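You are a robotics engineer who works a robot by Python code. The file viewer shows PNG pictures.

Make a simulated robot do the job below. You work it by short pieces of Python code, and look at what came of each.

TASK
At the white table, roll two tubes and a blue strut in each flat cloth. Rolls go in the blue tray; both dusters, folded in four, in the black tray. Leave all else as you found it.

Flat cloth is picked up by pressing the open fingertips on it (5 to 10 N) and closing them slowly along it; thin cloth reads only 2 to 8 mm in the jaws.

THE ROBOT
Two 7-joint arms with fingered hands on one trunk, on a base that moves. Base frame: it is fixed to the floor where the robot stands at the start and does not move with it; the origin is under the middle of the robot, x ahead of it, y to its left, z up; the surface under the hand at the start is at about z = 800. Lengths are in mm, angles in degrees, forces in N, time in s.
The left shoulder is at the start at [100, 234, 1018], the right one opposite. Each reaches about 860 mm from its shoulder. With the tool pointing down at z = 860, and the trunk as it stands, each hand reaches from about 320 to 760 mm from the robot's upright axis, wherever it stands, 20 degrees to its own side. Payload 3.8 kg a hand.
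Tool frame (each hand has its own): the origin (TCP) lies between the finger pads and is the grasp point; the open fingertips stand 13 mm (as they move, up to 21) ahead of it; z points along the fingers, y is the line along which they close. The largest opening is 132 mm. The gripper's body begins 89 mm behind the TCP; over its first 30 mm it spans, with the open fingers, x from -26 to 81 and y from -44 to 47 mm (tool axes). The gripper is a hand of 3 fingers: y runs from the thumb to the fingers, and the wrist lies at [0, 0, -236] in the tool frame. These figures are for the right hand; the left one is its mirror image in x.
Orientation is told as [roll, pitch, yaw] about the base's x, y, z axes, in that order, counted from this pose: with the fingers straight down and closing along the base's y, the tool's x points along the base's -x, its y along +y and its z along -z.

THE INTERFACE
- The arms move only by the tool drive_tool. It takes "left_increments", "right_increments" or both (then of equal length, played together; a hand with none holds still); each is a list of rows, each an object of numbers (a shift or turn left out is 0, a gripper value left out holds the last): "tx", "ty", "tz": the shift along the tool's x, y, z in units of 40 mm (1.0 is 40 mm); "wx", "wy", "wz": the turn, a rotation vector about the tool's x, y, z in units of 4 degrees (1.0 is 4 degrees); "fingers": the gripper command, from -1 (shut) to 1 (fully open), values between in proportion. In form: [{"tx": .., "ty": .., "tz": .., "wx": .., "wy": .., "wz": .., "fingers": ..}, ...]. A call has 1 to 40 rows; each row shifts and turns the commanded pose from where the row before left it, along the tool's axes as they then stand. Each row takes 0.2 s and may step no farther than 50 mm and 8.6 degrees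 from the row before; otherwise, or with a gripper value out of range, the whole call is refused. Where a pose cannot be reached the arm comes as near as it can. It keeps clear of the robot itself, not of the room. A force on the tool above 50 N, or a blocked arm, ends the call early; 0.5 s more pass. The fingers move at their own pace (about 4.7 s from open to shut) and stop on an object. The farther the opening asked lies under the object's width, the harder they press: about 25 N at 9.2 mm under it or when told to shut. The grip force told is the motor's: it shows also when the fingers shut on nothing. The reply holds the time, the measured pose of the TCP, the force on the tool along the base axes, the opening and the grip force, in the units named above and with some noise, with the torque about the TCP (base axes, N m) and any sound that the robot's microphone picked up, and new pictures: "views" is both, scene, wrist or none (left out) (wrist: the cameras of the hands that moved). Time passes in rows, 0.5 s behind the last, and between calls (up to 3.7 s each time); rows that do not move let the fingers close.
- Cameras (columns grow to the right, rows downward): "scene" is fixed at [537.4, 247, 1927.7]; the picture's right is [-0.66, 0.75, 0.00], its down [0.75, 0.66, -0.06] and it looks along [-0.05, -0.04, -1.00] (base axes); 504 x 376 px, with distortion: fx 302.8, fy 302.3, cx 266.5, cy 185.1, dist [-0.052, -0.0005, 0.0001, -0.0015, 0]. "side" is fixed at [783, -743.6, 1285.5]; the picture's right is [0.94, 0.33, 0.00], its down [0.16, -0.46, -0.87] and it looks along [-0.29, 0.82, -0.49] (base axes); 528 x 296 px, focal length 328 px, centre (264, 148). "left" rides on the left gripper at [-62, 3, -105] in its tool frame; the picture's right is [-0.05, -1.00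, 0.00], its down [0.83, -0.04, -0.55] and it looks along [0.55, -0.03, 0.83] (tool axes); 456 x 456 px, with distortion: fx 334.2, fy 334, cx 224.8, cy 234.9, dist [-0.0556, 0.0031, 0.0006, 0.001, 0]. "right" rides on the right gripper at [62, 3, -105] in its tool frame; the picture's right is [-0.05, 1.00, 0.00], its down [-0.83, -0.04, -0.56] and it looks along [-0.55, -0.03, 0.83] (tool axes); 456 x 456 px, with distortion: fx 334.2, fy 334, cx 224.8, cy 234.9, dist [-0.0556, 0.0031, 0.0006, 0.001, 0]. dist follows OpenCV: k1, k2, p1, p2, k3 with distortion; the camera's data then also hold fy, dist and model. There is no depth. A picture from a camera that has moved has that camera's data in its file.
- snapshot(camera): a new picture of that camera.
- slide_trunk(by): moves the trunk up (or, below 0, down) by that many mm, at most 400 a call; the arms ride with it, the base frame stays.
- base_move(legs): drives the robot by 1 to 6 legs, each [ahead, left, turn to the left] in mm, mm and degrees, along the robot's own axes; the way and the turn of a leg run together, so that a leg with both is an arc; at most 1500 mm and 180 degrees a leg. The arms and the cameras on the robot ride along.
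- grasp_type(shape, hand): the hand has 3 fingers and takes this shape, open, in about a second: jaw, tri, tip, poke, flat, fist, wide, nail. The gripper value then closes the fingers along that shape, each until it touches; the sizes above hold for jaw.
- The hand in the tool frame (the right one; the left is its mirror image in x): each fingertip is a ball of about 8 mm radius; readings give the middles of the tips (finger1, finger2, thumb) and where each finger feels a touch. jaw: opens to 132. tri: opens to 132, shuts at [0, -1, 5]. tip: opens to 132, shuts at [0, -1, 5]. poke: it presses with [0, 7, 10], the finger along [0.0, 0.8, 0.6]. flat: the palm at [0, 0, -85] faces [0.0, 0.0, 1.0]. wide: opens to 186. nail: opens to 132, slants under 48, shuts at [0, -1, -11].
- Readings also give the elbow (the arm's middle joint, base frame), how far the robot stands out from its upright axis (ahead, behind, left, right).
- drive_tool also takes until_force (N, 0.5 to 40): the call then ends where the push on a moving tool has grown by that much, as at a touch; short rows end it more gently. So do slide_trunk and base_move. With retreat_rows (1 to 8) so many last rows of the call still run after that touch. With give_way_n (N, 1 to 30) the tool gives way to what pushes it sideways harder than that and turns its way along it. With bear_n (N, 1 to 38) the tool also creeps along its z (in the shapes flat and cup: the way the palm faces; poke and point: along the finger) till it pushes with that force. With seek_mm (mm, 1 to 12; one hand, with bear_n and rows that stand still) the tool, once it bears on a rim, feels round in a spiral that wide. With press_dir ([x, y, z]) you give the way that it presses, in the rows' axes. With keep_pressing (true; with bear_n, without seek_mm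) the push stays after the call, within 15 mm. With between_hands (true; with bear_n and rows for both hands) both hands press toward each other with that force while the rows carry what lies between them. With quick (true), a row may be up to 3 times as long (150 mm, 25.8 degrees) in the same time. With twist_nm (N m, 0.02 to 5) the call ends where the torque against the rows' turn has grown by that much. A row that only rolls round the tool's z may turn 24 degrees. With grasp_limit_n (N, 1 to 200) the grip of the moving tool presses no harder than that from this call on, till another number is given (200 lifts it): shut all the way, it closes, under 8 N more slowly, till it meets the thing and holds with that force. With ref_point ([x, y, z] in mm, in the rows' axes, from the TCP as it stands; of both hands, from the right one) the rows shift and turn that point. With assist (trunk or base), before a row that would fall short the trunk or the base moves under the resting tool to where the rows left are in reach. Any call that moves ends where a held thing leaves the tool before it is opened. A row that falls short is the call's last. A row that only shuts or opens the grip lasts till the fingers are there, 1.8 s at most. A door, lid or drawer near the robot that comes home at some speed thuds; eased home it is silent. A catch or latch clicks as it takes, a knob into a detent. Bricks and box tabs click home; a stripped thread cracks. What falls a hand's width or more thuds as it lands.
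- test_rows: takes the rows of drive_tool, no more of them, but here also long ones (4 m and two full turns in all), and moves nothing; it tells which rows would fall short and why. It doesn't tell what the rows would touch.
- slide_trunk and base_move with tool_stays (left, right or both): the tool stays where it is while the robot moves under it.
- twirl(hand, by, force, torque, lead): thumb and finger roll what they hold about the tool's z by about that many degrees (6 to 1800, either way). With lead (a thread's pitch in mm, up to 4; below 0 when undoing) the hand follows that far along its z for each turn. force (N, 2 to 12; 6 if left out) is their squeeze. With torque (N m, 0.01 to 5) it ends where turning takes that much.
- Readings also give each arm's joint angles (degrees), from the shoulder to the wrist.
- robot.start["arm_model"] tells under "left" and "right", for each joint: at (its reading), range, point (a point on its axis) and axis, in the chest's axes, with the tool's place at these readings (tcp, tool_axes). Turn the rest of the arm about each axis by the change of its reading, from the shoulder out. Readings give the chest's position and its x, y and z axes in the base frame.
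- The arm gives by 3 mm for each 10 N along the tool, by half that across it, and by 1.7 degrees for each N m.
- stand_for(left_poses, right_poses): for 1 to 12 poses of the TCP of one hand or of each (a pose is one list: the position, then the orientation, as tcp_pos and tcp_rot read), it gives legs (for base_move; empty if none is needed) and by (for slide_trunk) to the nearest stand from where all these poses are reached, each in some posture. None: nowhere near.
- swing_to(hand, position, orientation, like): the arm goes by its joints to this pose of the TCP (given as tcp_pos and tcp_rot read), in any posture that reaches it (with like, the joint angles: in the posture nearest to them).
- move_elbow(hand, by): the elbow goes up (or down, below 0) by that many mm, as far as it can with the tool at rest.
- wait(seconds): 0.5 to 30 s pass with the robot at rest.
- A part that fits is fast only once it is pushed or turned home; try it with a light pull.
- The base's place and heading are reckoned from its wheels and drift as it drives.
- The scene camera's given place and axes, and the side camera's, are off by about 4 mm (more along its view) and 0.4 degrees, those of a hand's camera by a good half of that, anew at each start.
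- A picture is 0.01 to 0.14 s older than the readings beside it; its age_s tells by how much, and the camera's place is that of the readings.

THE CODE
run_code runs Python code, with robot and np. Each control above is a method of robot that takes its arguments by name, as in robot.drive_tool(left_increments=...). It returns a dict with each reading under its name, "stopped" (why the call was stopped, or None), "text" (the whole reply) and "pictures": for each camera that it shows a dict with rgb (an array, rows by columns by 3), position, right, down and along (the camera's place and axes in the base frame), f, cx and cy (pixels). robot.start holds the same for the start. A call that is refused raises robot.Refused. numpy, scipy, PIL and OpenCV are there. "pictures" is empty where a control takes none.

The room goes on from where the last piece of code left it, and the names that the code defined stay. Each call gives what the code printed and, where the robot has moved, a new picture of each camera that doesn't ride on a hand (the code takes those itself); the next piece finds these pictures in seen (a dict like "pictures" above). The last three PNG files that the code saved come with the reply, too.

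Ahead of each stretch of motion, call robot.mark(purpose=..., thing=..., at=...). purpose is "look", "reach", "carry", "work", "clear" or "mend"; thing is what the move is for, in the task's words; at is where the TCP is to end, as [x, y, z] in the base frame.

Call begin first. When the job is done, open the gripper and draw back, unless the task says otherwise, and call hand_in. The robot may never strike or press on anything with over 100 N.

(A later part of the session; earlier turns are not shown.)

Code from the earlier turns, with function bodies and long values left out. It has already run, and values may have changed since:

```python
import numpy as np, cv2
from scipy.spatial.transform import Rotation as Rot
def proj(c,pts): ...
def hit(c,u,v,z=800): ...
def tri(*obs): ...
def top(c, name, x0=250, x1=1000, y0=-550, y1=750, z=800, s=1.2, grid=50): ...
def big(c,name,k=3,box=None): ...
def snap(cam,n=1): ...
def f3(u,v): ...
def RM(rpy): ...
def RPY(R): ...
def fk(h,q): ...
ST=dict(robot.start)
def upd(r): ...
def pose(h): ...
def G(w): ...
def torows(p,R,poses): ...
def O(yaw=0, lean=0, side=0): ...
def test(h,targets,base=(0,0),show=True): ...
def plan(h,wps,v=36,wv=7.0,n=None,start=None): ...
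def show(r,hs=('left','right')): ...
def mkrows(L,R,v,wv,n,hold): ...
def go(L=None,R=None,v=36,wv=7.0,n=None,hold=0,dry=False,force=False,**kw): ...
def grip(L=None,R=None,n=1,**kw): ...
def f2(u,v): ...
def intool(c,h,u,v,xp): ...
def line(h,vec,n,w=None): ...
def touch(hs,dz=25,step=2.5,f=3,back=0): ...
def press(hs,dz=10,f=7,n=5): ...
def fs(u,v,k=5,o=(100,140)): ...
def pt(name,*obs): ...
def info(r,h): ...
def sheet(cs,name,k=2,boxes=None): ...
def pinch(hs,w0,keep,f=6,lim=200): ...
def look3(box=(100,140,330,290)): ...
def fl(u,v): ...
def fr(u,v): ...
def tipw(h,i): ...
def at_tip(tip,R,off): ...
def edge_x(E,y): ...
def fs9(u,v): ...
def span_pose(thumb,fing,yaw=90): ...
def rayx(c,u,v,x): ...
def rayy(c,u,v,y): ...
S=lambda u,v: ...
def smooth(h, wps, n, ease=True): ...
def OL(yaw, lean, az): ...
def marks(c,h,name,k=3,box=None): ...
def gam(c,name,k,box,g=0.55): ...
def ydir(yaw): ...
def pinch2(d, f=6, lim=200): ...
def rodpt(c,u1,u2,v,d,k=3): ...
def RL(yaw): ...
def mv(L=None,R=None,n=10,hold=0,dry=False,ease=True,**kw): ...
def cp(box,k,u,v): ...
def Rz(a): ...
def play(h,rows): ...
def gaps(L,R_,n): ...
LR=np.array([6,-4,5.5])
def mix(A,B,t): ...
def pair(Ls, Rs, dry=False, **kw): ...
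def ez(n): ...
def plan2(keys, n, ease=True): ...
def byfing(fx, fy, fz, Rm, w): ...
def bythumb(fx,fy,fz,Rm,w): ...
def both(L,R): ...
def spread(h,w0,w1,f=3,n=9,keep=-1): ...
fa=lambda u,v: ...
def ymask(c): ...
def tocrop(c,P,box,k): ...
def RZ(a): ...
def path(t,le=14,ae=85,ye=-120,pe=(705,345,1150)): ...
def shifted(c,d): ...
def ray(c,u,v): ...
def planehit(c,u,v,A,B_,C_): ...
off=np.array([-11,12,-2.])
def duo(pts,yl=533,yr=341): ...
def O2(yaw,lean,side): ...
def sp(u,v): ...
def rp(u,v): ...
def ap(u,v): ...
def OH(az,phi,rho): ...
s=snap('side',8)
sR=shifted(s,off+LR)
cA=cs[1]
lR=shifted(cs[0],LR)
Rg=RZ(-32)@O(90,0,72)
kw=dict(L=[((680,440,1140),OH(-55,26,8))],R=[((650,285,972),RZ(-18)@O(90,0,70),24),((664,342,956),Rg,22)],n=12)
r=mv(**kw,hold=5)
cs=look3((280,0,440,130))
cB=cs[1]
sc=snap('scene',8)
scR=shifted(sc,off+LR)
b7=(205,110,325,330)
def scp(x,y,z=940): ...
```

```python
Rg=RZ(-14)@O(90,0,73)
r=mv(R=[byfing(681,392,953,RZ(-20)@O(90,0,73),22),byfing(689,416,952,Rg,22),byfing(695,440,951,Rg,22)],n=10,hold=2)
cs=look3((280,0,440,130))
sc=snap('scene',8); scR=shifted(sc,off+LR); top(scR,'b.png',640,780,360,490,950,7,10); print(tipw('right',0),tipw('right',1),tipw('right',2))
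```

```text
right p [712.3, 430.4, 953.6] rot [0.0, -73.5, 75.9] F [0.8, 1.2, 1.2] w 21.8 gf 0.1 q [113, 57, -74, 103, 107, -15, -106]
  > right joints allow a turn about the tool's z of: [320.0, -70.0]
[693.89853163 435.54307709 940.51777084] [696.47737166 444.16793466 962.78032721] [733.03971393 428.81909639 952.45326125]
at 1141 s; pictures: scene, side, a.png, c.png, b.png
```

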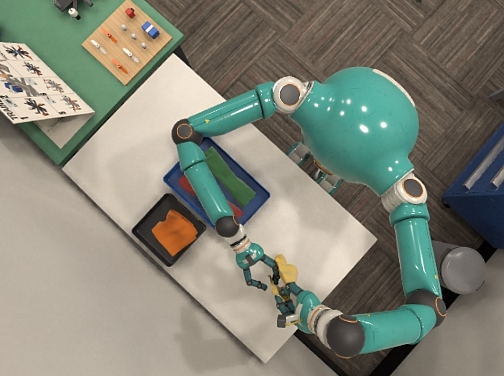

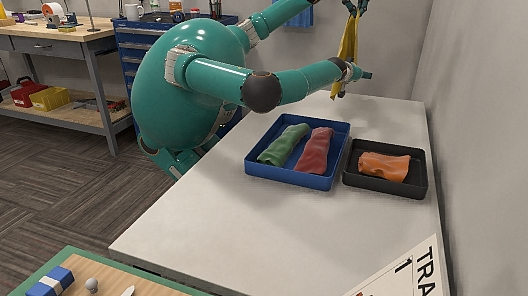

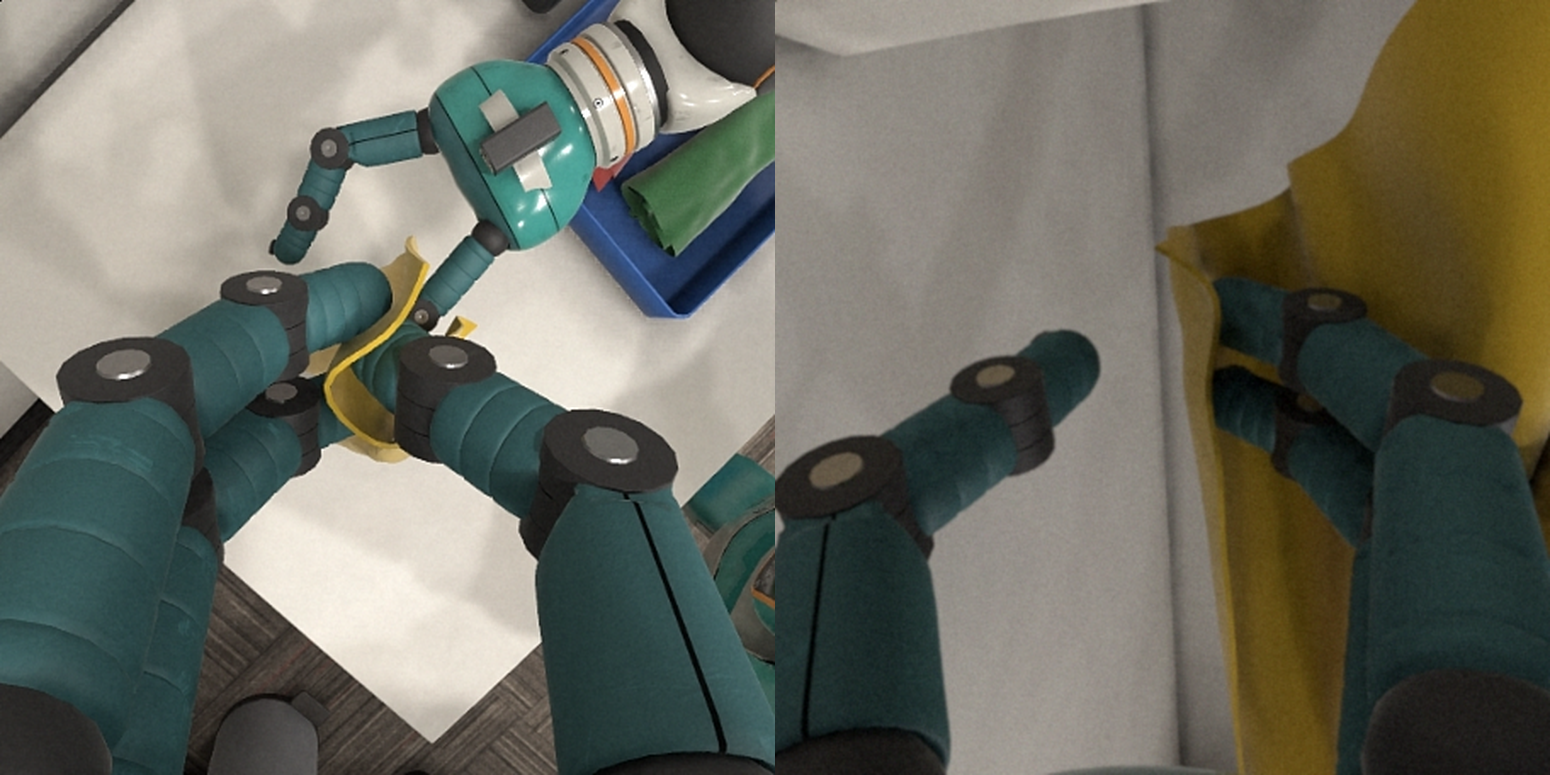

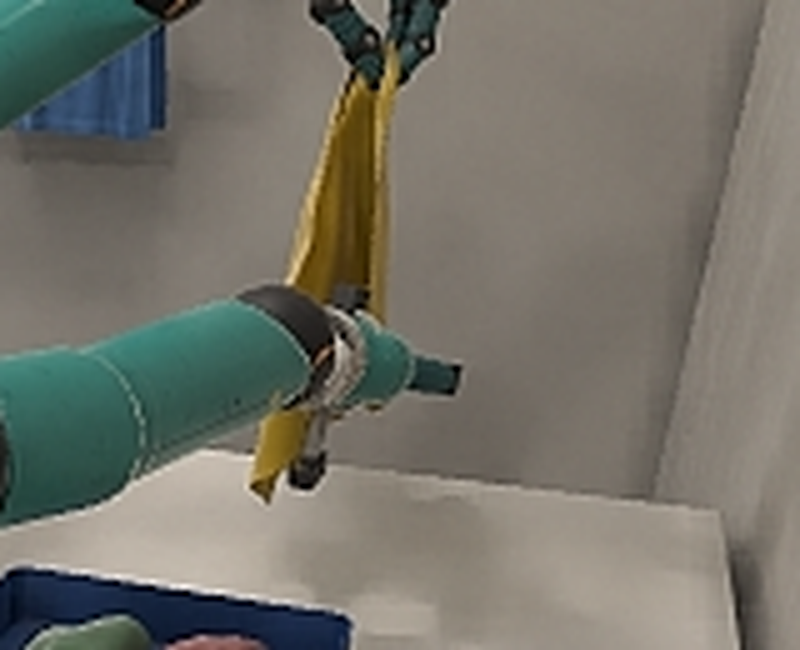

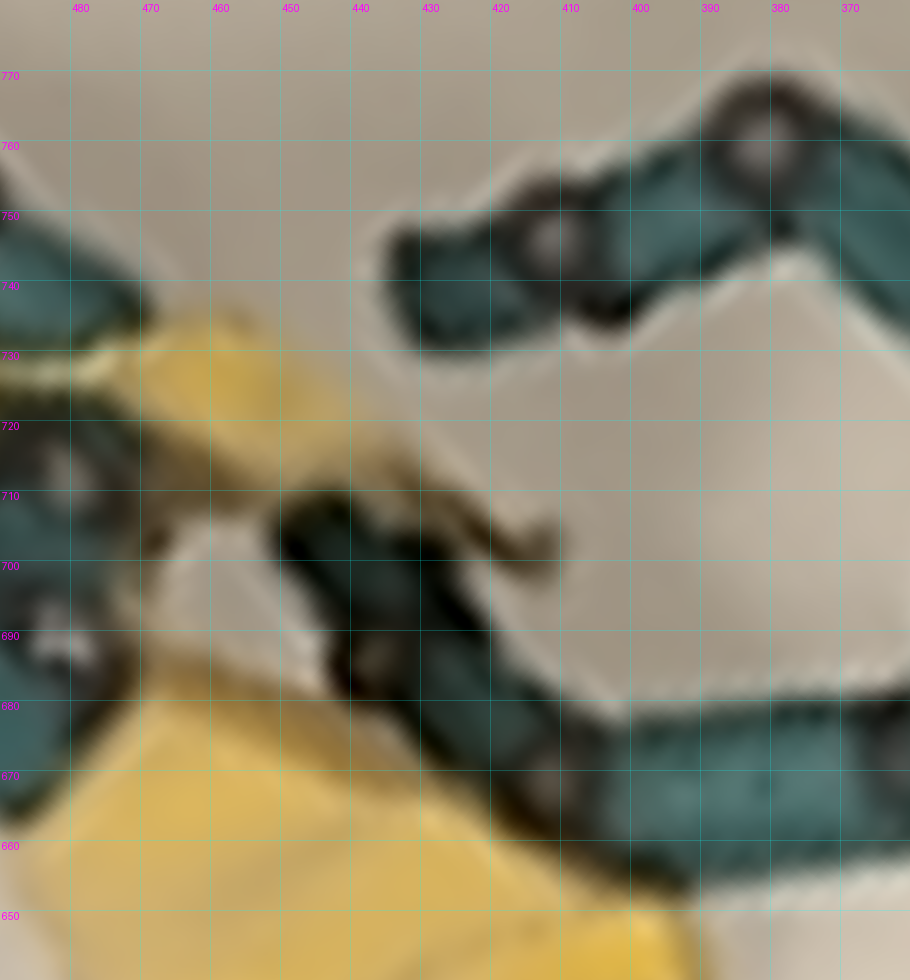

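```python
r=upd(robot.drive_tool(right_increments=[dict(fingers=-1,ty=1.5/40,tz=0.3/40)]*4+[dict()]*3)); show(r,['right']); print(r['right_fingertips'])
cs=look3((280,0,440,130)); gam(cs[1],'b.png',5,(140,100,320,320),0.6)
print(np.linalg.norm(pose('left')[0]+LR-pose('right')[0]))
```

```text
right p [707.1, 432.5, 953.7] rot [-0.1, -73.5, 76.0] F [0.6, 0.8, 2.1] w 0.0 gf 25.0 q [114, 57, -76, 104, 105, -14, -104]
  > right joints allow a turn about the tool's z of: [320.0, -70.0]
[[12.5, 1.9, 4.4], [-12.0, 1.9, 5.5], [-0.5, -6.2, 3.4]]
192.14681886515842
at 1144 s; pictures: scene, side, a.png, c.png, b.png
```

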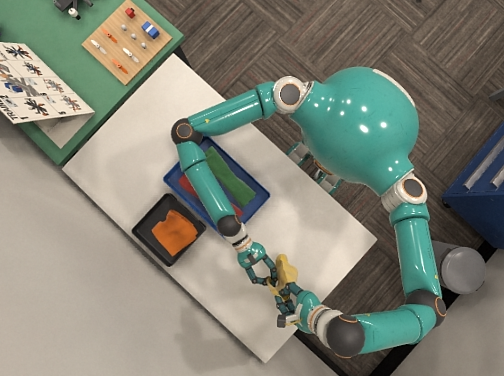

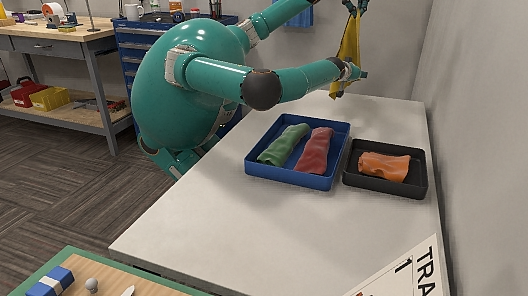

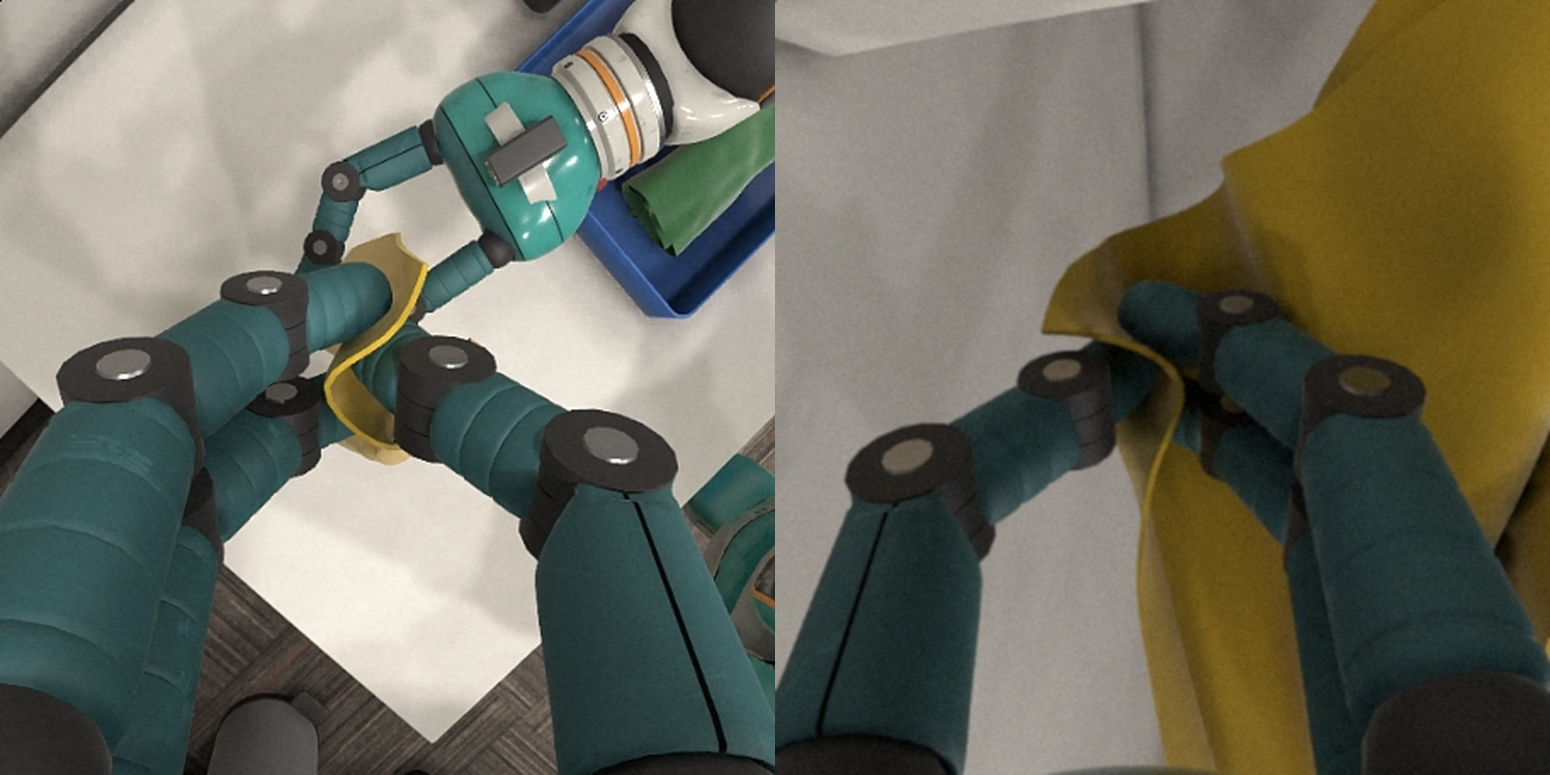

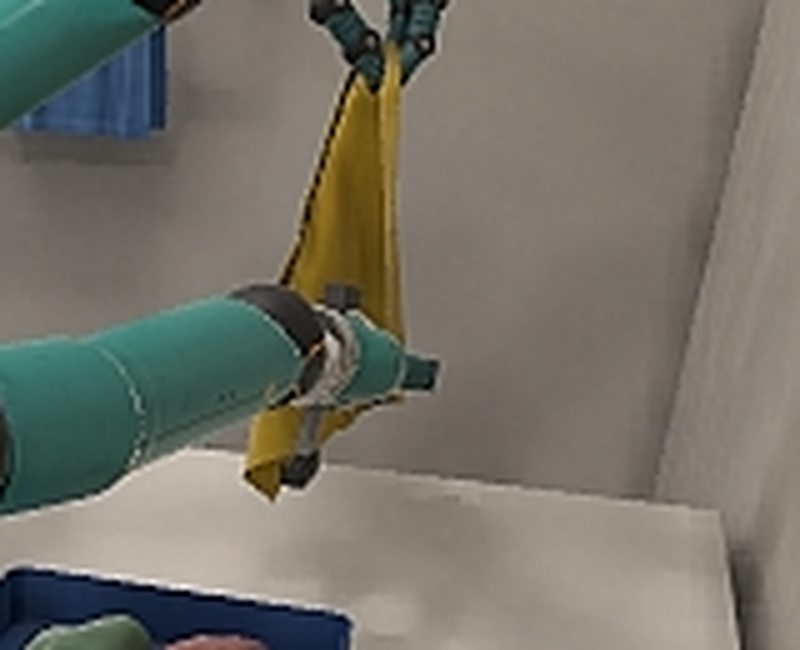

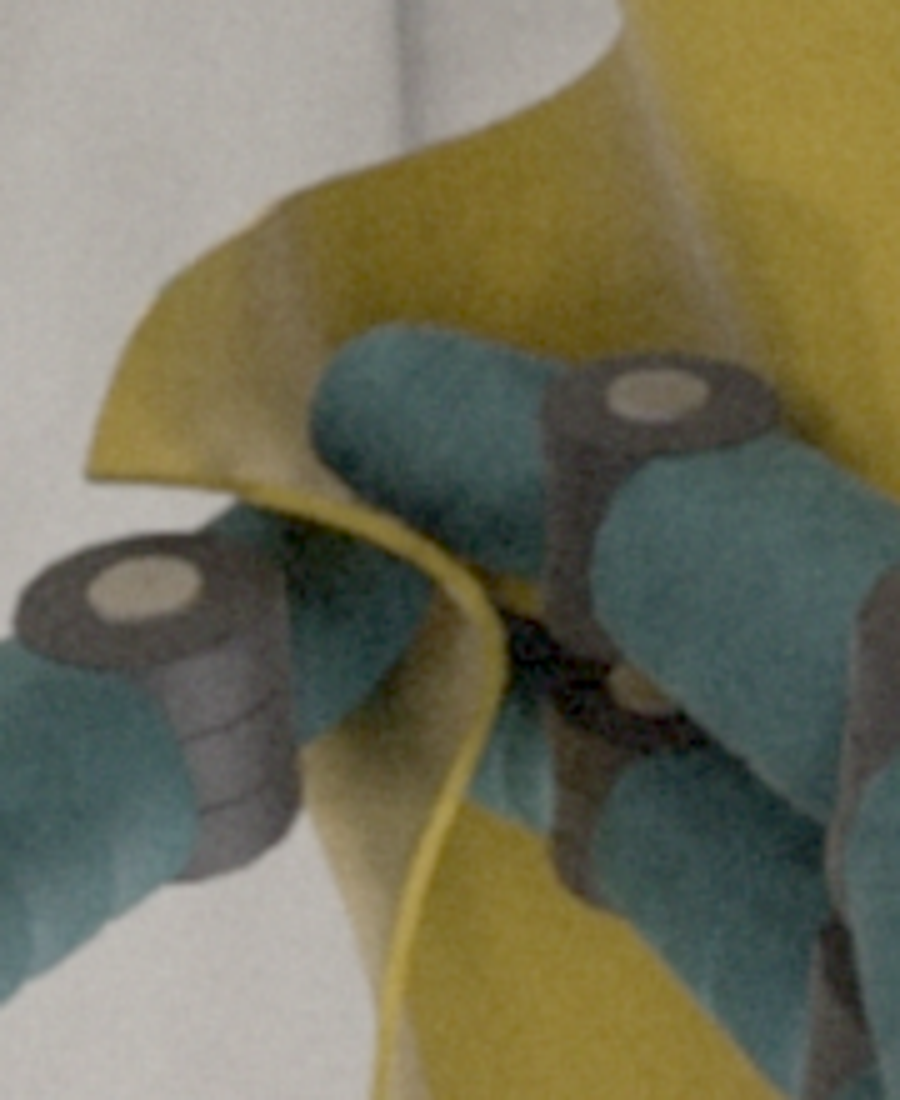

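```python
sc=snap('scene',4); scL=shifted(sc,off)
for uv in [(377,238),(330,291),(268,362)]: print('edge',hit(scL,*uv,798).round(0))
for uv in [(400,345),(440,300),(375,372)]: print('floor/wall',hit(scL,*uv,0).round(0))
print('bin',[hit(scL,463,270,z).round(0) for z in (0,300,400,600)])
pl,Rl=pose('left'); pr,Rr=pose('right'); d=(pr-LR-pl); print((Rl.T@d).round(0),(Rr.T@-d).round(0))
for x in (545,600,710):
    print(x,both([((x,668,1070),OH(-90,84,0)),((x,668,900),OH(-90,84,0))],[((x+6,478,1080),O(90,16,4)),((x+6,478,910),O(90,16,4))]))
top(scL,'b.png',300,1000,400,900,798,1.4,50)
```

```text
edge [351. 654. 798.]
edge [614. 649. 798.]
edge [960. 648. 798.]
floor/wall [ 642. 1491.    0.]
floor/wall [ 258. 1504.    0.]
floor/wall [ 875. 1481.    0.]
bin [array([  13., 1498.,    0.]), array([  93., 1305.,  300.]), array([ 119., 1241.,  400.]), array([ 173., 1112.,  600.])]
[ 69.  26. 178.] [-182.   21.  -57.]
545 ['every row is in reach', 'left fingertips at the last pose, as now bent (base frame): [[549.0, 661.0, 912.0], [546.0, 664.0, 888.0], [541.0, 664.0, 900.0]]']
600 ['every row is in reach', 'left fingertips at the last pose, as now bent (base frame): [[604.0, 661.0, 912.0], [601.0, 664.0, 888.0], [596.0, 664.0, 900.0]]']
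710 ['every row is in reach', 'left fingertips at the last pose, as now bent (base frame): [[714.0, 661.0, 912.0], [711.0, 665.0, 888.0], [706.0, 664.0, 900.0]]']
at 1144 s; pictures: scene, side, b.png
```

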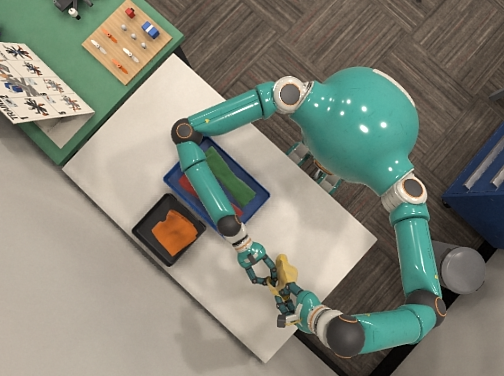

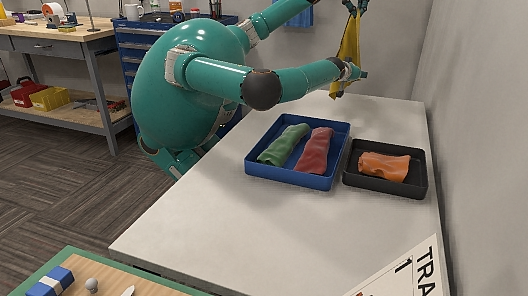

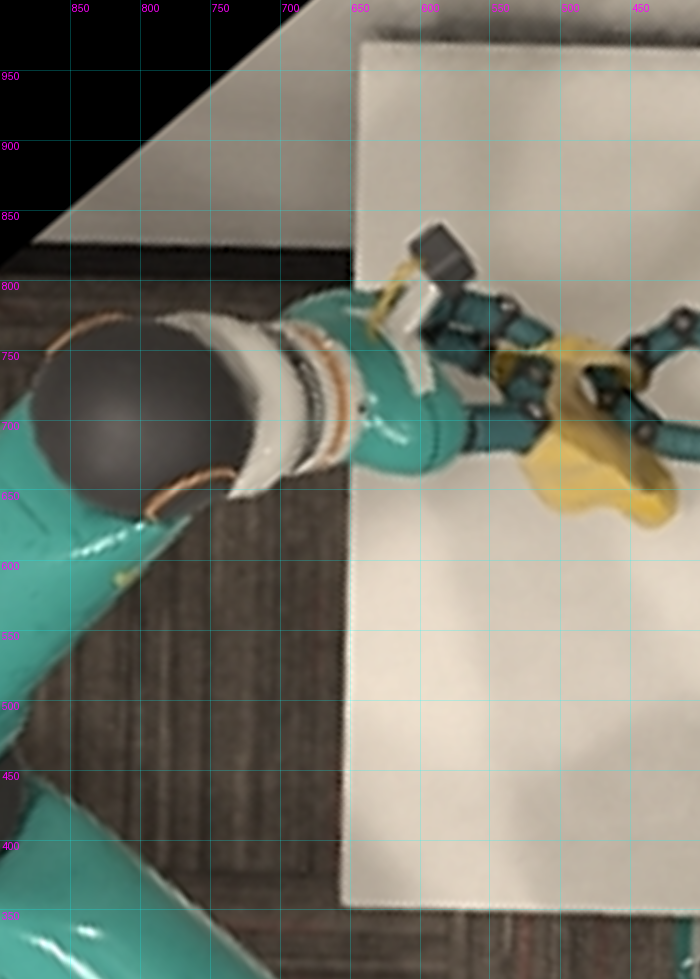

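```python
pl,Rl=pose('left'); pr,Rr=pose('right')
RLe=OH(-90,86,0); RRe=O(90,16,3)
d0=(pr-LR)-pl; L0=np.linalg.norm(d0); u0=d0/L0; u1=np.array([0,-1.,0.035]); u1/=np.linalg.norm(u1); ang=np.arccos(u0@u1)
ple=np.array([548,679,1060.]); Ls=[];Rs=[]
N=24
for i in range(1,N+1):
    t=i/N; t=3*t*t-2*t**3
    u=(np.sin((1-t)*ang)*u0+np.sin(t*ang)*u1)/np.sin(ang); ln=L0+(184-L0)*min(t*3,1)
    q=pl+(ple-pl)*np.array([t,t,t**2.5])
    Ls.append((q,mix(Rl,RLe,t),None)); Rs.append((q+LR+u*ln,mix(Rr,RRe,t),None))
Ls+=[Ls[-1]]*3; Rs+=[Rs[-1]]*3
pair(Ls,Rs,dry=True)
robot.mark(purpose='work',thing='yellow duster',at=[548,679,1060])
r=pair(Ls,Rs)
cs=look3((270,0,430,140)); 
sc=snap('scene',6); top(shifted(sc,off),'b.png',430,730,420,760,900,3.2,50)
```

```text
[(np.float64(17.7), np.float64(4.4)), (np.float64(14.2), np.float64(4.4))] every row is in reach
left p [546.3, 679.0, 1061.1] rot [0.6, -86.0, -90.5] F [0.0, 0.2, 1.1] w 0.0 gf 25.1 q [39, 71, 38, 88, -28, 100, -141]
right p [553.4, 491.7, 1070.8] rot [-16.2, -2.7, 90.1] F [0.6, 0.3, -0.2] w 0.0 gf 24.9 q [161, 19, -75, 71, 110, -98, -90]
  > left joints allow a turn about the tool's z of: [50.0, -350.0]
  > right joints allow a turn about the tool's z of: [260.0, -80.0]
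at 1150 s; pictures: scene, side, a.png, c.png, b.png
```

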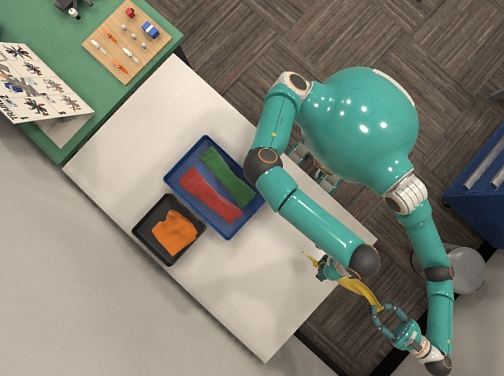

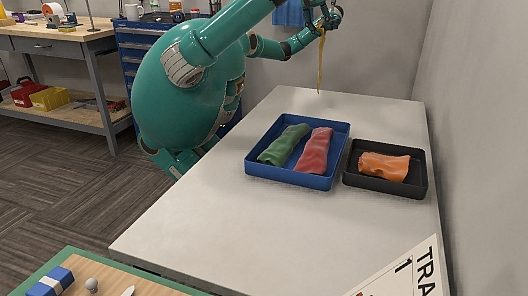

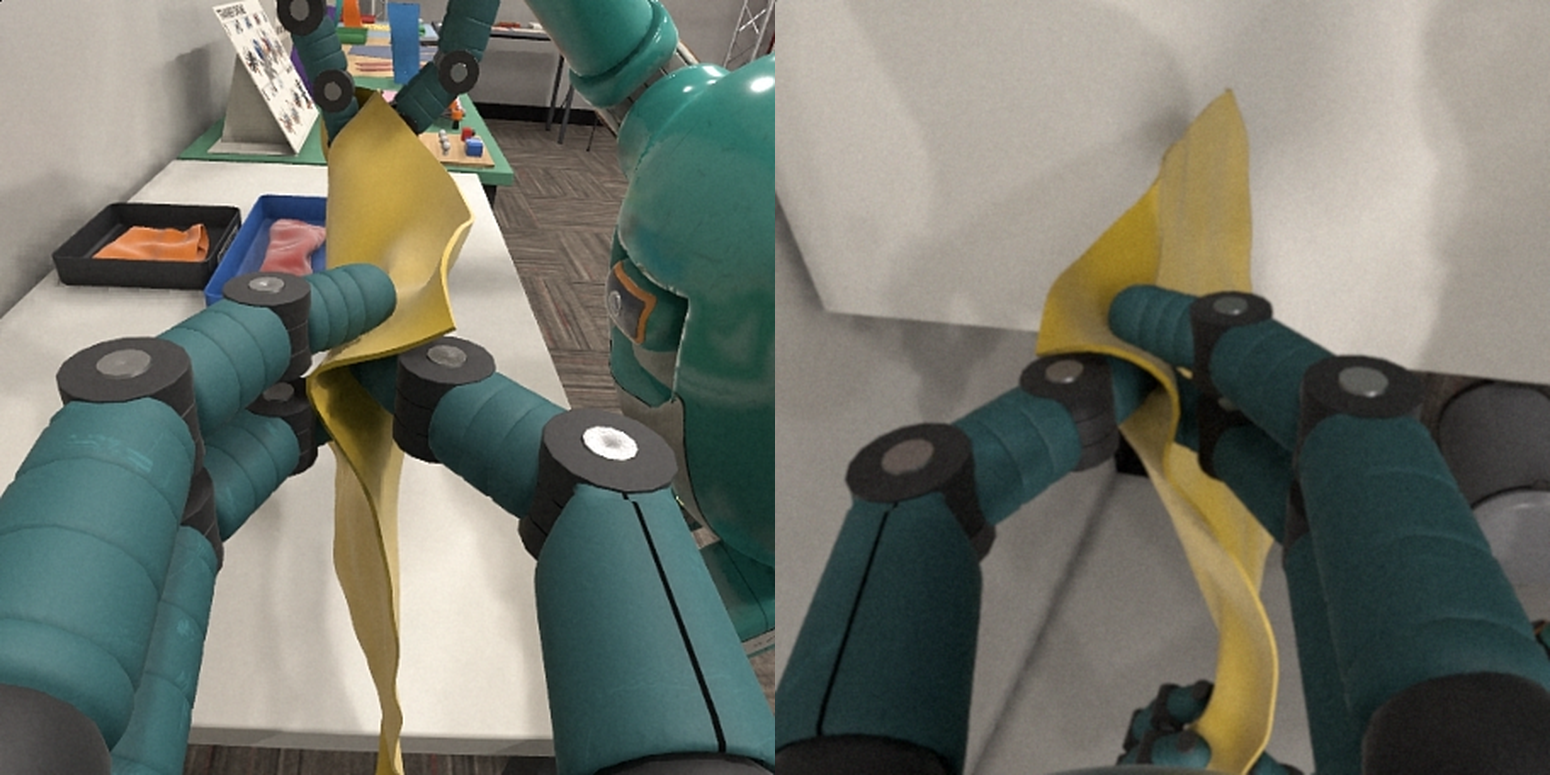

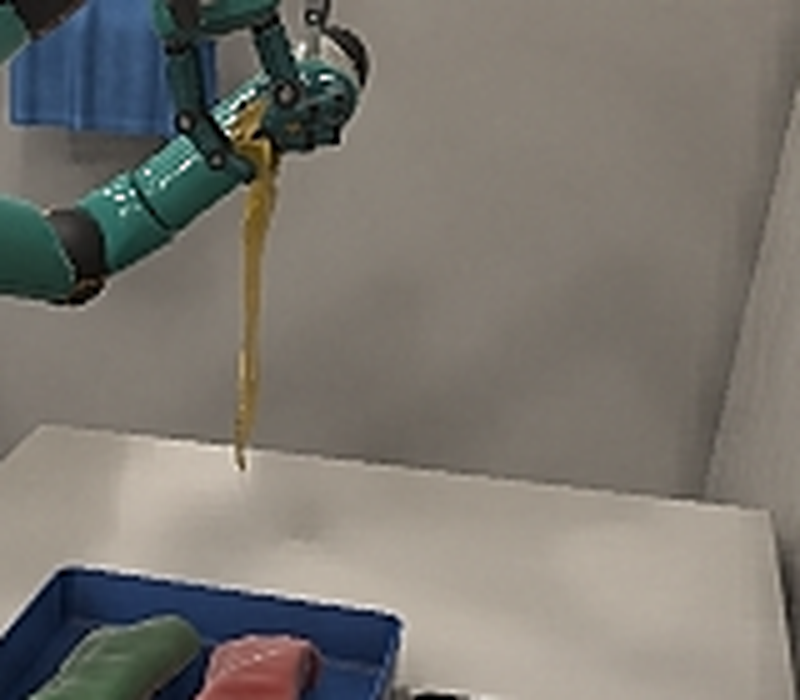

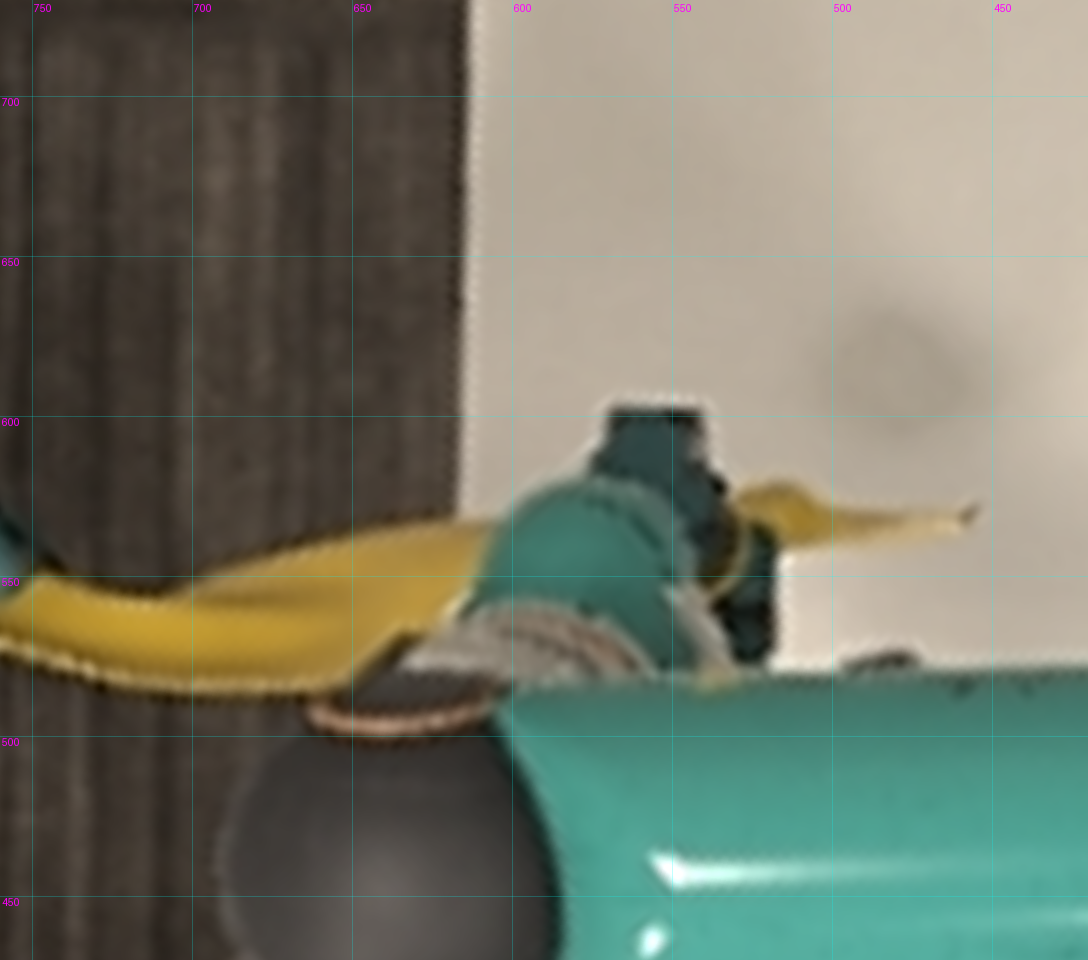

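```python
s=snap('side',8); sR=shifted(s,off+LR); scR=shifted(sc,off+LR); scL=shifted(sc,off)
pt('BR',(cs[1],*fr(1229,88)),(sR,*cp((270,0,430,140),5,241,469)))
pt('BR',(cs[1],*fr(1229,88)),(scR,*proj(scL,np.array([572,455,900.]))))
print({k:v for k,v in ST.items() if 'elbow' in k})
gam(s,'a.png',12,(300,10,345,100),0.7)
```

```text
BR [574.7 464.8 856.2] [1.5 1.5]
BR [582.4 469.  817.6] [1.3 1.3]
{'left_elbow': [313.0, 850.1, 902.0], 'right_elbow': [475.2, 189.9, 1228.0]}
at 1150 s; pictures: a.png
```

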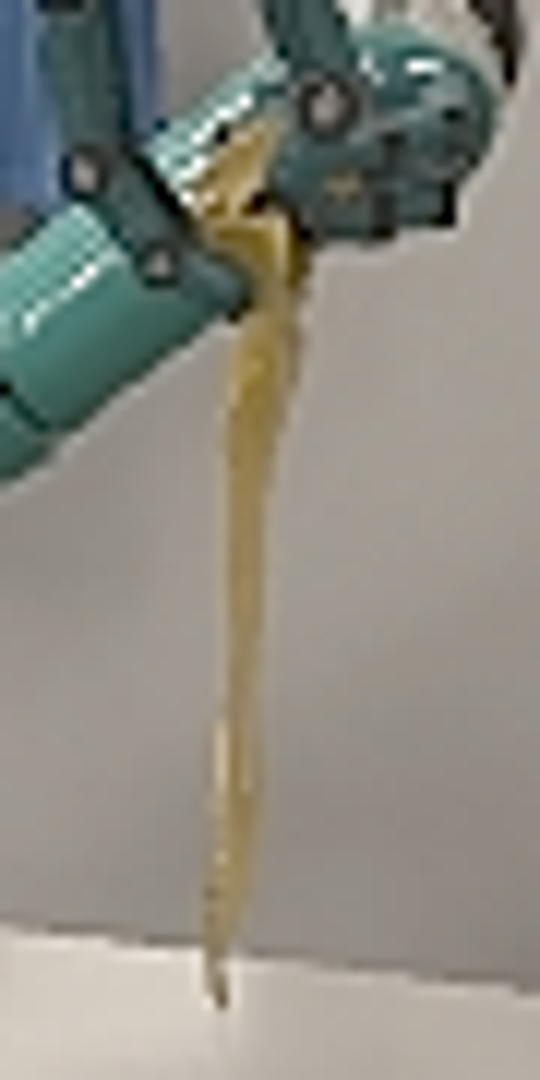

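```python
def duo2(pts,yl=678,yr=484):
    L=[((x,yl,z),OH(-90,86,0)) for x,z in pts]
    R=[((x+6,yr,z+9),O(90,14,3)) for x,z in pts]
    return L,R
L_,R_=duo2([(556,1028),(578,1011),(612,1005),(650,1000),(680,982),(708,945),(722,902)])
mv(L=L_,R=R_,n=28,dry=True)
robot.mark(purpose='work',thing='yellow duster',at=[722,678,902])
r=mv(L=L_,R=R_,n=28,hold=2)
cs=look3((290,30,450,160)); 
sc=snap('scene',6); top(shifted(sc,off),'b.png',520,820,420,760,800,3.2,50); print(ST['left_elbow'])
```

```text
28 [(11.9, 0.0), (11.9, 0.5)] left hand would fall short: row 27 (row 27: joint 6, 7 at its end (1 is at the shoulder); short by 7.0 mm and 0.0 degrees; another posture of the arm reaches the last pose; with assist the robot looks for a place from which the rows are in reach)
left fingertips at the last pose, as now bent (base frame): [[726.0, 671.0, 913.0], [725.0, 673.0, 889.0], [720.0, 674.0, 901.0]]
right fingertips at the last pose, as now bent (base frame): [[729.0, 473.0, 907.0], [727.0, 497.0, 905.0], [733.0, 484.0, 908.0]]
NOT MOVED left hand would fall short: row 27 (row 27: joint 6, 7 at its end (1 is at the shoulder); short by 7.0 mm and 0.0 degrees; another posture of the arm reaches the last pose; with assist the robot looks for a place from which the rows are in reach)
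left fingertips at the last pose, as now bent (base frame): [[726.0, 671.0, 913.0], [725.0, 673.0, 889.0], [720.0, 674.0, 901.0]]
right fingertips at the last pose, as now bent (base frame): [[729.0, 473.0, 907.0], [727.0, 497.0, 905.0], [733.0, 484.0, 908.0]]
Traceback (most recent call last):
  File "code371", line 8, in <module>
    r=mv(L=L_,R=R_,n=28,hold=2)
  File "code142", line 10, in mv
    if 'fall short' in t: print('NOT MOVED',t); raise RuntimeError('short')
                                                ^^^^^^^^^^^^^^^^^^^^^^^^^^^
RuntimeError: short
at 1150 s; pictures: scene, side
```

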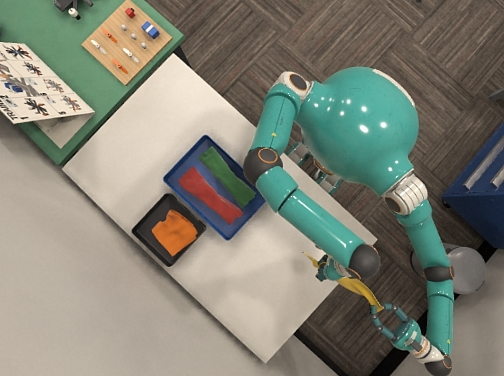

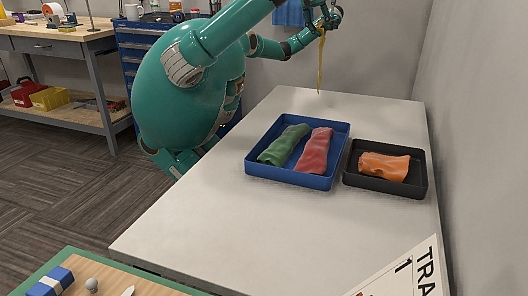

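```python
pts=[(556,1028),(578,1011),(612,1005),(650,1000),(680,982),(708,945),(722,902)]
for az,ph in ((-75,80),(-68,76),(-60,72),(-70,65)):
  for rho in (-30,-50):
    L_=[((x,678,z),OH(-90+(az+90)*min(1,(i+1)/3),86+(ph-86)*min(1,(i+1)/3),0)) for i,(x,z) in enumerate(pts)]
    L2=[((700,678,897),OH(az,ph,rho*.25)),((668,678,878),OH(az,ph,rho*.5)),((643,678,850),OH(az,ph,rho*.75)),((630,678,822),OH(az,ph,rho))]
    print(az,ph,rho,test('left',L_+L2,base=(140.4,313.2))[:150])
```

```text
-75 80 -30 left hand would fall short: row 10, 11 (row 10: joint 6, 7 at its end (1 is at the shoulder); short by 6.0 mm and 1.0 degrees; another posture of the 
-75 80 -50 left hand would fall short: row 9, 10, 11 (row 9: joint 6, 7 at its end (1 is at the shoulder); short by 8.0 mm and 3.0 degrees; another posture of th
-68 76 -30 left hand would fall short: row 11 (row 11: joint 6, 7 at its end (1 is at the shoulder); short by 21.0 mm and 5.0 degrees; another posture of the arm
-68 76 -50 left hand would fall short: row 10, 11 (row 10: joint 6, 7 at its end (1 is at the shoulder); short by 30.0 mm and 10.0 degrees; another posture of th
-60 72 -30 left hand would fall short: row 11 (row 11: joint 7 at its end (1 is at the shoulder); short by 6.0 mm and 2.0 degrees; another posture of the arm rea
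-60 72 -50 left hand would fall short: row 10, 11 (row 10: joint 7 at its end (1 is at the shoulder); short by 15.0 mm and 5.0 degrees; another posture of the ar
-70 65 -30 left hand would fall short: row 11 (row 11: joint 7 at its end (1 is at the shoulder); short by 17.0 mm and 4.0 degrees; another posture of the arm re
-70 65 -50 left hand would fall short: row 10, 11 (row 10: joint 7 at its end (1 is at the shoulder); short by 27.0 mm and 9.0 degrees; another posture of the ar
at 1150 s; pictures: scene, side
```

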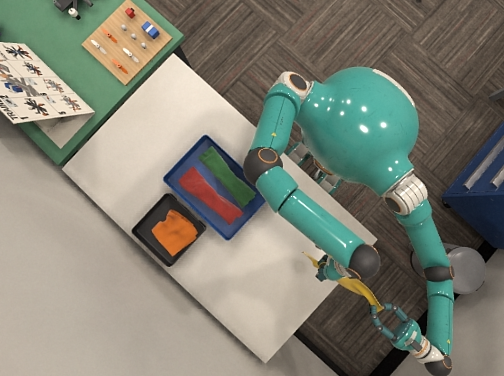

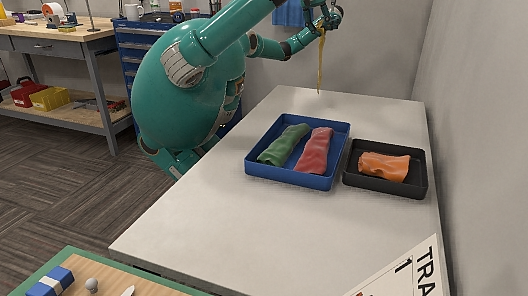

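```python
am=robot.start['arm_model']['left']; print(am if len(str(am))<2500 else list(am.keys())); print({k:v for k,v in ST.items() if 'chest' in k})
```

```text
{'at': [115.94, 92.58, -68.84, 103.03, -75.31, 97.72, -51.18], 'range': [[-66.0, 170.0], [-23.0, 147.0], [-147.0, 147.0], [2.0, 144.0], [-164.0, 164.0], [-115.0, 115.0], [-172.0, 172.0]], 'point': [[20.0, 173.9, 0.0], [38.3, 234.2, 28.0], [60.3, 320.5, 65.9], [130.8, 508.8, 172.5], [197.5, 471.9, 236.8], [316.0, 345.0, 340.7], [344.6, 345.1, 293.7]], 'axis': [[0.0, -0.9553, -0.2955], [-0.4375, -0.2657, 0.8591], [-0.2268, -0.8919, -0.3914], [0.722, 0.1157, -0.6821], [-0.5857, 0.6271, -0.5135], [0.5394, 0.7744, 0.3306], [-0.5209, -0.0016, 0.8536]], 'slides': [False, False, False, False, False, False, False], 'tcp': [439.1, 345.4, 138.9], 'tool_axes': [[-0.8536, 0.0075, -0.5208], [0.0055, 1.0, 0.0053], [0.5209, 0.0016, -0.8536]]}
{'chest position': [196.0, 313.6, 1014.8], 'chest axes': [[0.8512, 0.0054, -0.5248], [-0.0064, 1.0, 0.0], [0.5248, 0.0034, 0.8512]]}
at 1150 s; pictures: none, as the robot has not moved
```

```python
from scipy.optimize import least_squares
def fkL(q,am=am):
    Rr_=np.eye(3); t=np.zeros(3); el=None
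    for i in range(7):
        a=np.array(am['axis'][i]); p_=np.array(am['point'][i])
        if i==3: el=Rr_@p_+t
        Ri=Rot.from_rotvec(a*np.radians(q[i]-am['at'][i])).as_matrix()
        t=Rr_@(p_-Ri@p_)+t; Rr_=Rr_@Ri
    C=np.array(ST['chest axes']).T; c0=np.array(ST['chest position'])
    return C@(Rr_@np.array(am['tcp'])+t)+c0, C@Rr_@np.array(am['tool_axes']).T, C@el+c0
q0=np.array(ST['left_joint angles']); f=fkL(q0); print(f[0],pose('left')[0],np.degrees(Rot.from_matrix(f[1].T@pose('left')[1]).magnitude()),f[2])
def ikL(p_,R_,ez,q0):
    def res(q):
        a,b,e=fkL(q); return np.r_[a-p_,Rot.from_matrix(b.T@R_).as_rotvec()*200,(e[2]-ez)*0.3]
    s_=least_squares(res,q0); return s_.x.round(0),round(s_.cost,1),fkL(s_.x)[2].round(0)
for nm,p_,R_ in [('now',pose('left')[0],pose('left')[1]),('low',np.array([722,678,902.]),OH(-70,76,0)),('end',np.array([630,678,822.]),OH(-70,76,-45))]:
    qq=q0
    for ez in (800,900,1000,1100,1200):
        o=ikL(p_,R_,ez,qq); qq=o[0]; print(nm,ez,o)
```

```text
[ 546.27617846  678.69963495 1060.67070063] [ 546.3  679.  1061.1] 0.10407308719020324 [312.79791439 850.43160641 901.44241406]
now 800 (array([  64.,   49.,   53.,   90.,  -48.,  118., -115.]), np.float64(97.3), array([416., 766., 844.]))
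now 900 (array([ 91.,  37.,  72.,  90., -60., 144., -91.]), np.float64(0.0), array([517., 676., 900.]))
now 1000 (array([114.,  33.,  91.,  90., -51., 166., -57.]), np.float64(0.0), array([ 555.,  626., 1000.]))
now 1100 (array([133.,  36., 107.,  90.,  44., 169.,  59.]), np.float64(0.0), array([ 548.,  617., 1100.]))
now 1200 (array([155.,  46., 123.,  89.,  61., 148., 100.]), np.float64(0.0), array([ 495.,  647., 1200.]))
low 800 (array([  66.,   40.,   46.,   74.,  -92.,  114., -149.]), np.float64(18.4), array([438., 722., 819.]))
low 900 (array([  50.,   71.,    6.,   72.,  -45.,   81., -163.]), np.float64(0.0), array([357., 834., 900.]))
low 1000 (array([  60.,   91.,  -35.,   72.,   -9.,   70., -184.]), np.float64(0.0), array([ 350.,  855., 1000.]))
low 1100 (array([ 134.,   92., -139.,   72.,   26.,   74., -209.]), np.float64(0.0), array([ 389.,  825., 1100.]))
low 1200 (array([ 150.,   67., -192.,   74.,   66.,   93., -229.]), np.float64(99.1), array([ 465.,  740., 1158.]))
end 800 (array([  31.,   52.,   31.,   88.,  -60.,   89., -205.]), np.float64(0.0), array([278., 803., 800.]))
end 900 (array([  20.,   74.,   12.,   87.,  -32.,   71., -222.]), np.float64(0.0), array([255., 861., 900.]))
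end 1000 (array([  20.,   94.,  -12.,   87.,   -1.,   64., -246.]), np.float64(0.0), array([ 279.,  874., 1000.]))
end 1100 (array([ 141.,   97., -161.,   87.,   32.,   72., -274.]), np.float64(0.0), array([ 358.,  839., 1100.]))
end 1200 (array([ 148.,   74., -194.,   90.,   59.,   88., -292.]), np.float64(175.1), array([ 442.,  771., 1143.]))
at 1150 s; pictures: none, as the robot has not moved
```

```python
for az,ph,rho in ((-68,76,-10),(-64,72,-15),(-62,68,-20),(-66,66,-18)):
    L_=[((x,678,z),OH(-90+(az+90)*min(1,(i+1)/3),86+(ph-86)*min(1,(i+1)/3),0)) for i,(x,z) in enumerate(pts)]
    L2=[((700,678,897),OH(az,ph,rho*.25)),((668,678,878),OH(az,ph,rho*.5)),((643,678,850),OH(az,ph,rho*.75)),((628,678,820),OH(az,ph,rho))]
    print(az,ph,rho,test('left',L_+L2,base=(140.4,313.2))[:150])
```

```text
-68 76 -10 every row is in reach
-64 72 -15 every row is in reach
-62 68 -20 every row is in reach
-66 66 -18 every row is in reach
at 1150 s; pictures: scene, side
```

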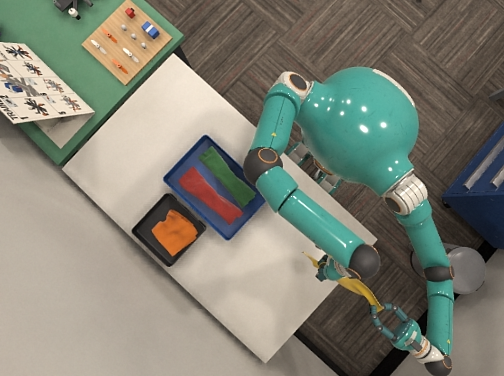

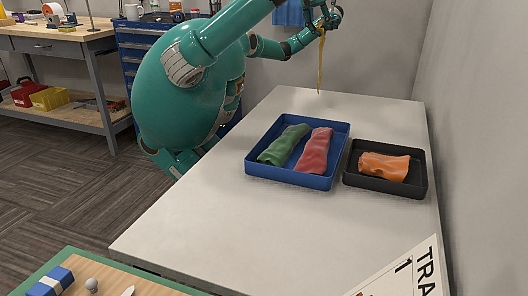

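```python
azs=[-88,-85,-82,-78,-74,-71,-69]; phs=[86,85,84,83,81,79,78]
L_=[((x,678,z),OH(a,ph,0)) for (x,z),a,ph in zip(pts,azs,phs)]
R_=[((x+6,484,z+9),O(90,14,3)) for x,z in pts]
mv(L=L_,R=R_,n=28,dry=True)
robot.mark(purpose='work',thing='yellow duster',at=[722,678,902])
r=mv(L=L_,R=R_,n=28,hold=2)
cs=look3((290,30,450,160)); 
sc=snap('scene',6); top(shifted(sc,off),'b.png',520,820,420,760,800,3.2,50); print(ST['left_elbow'])
```

```text
28 [(11.9, 1.5), (11.9, 0.5)] every row is in reach
left p [722.1, 678.4, 901.0] rot [0.5, -77.9, -69.7] F [0.0, -0.2, 0.8] w 0.0 gf 24.6 q [50, 63, 15, 72, -54, 85, -159]
right p [727.7, 484.8, 910.9] rot [-13.8, -3.2, 90.1] F [0.7, 1.0, 0.1] w 0.0 gf 25.3 q [141, 12, -83, 48, 97, -85, -113]
  > left joints allow a turn about the tool's z of: [20.0, -360.0]
  > right joints allow a turn about the tool's z of: [290.0, -60.0]
[362.9, 817.2, 869.0]
at 1156 s; pictures: scene, side, a.png, c.png, b.png
```

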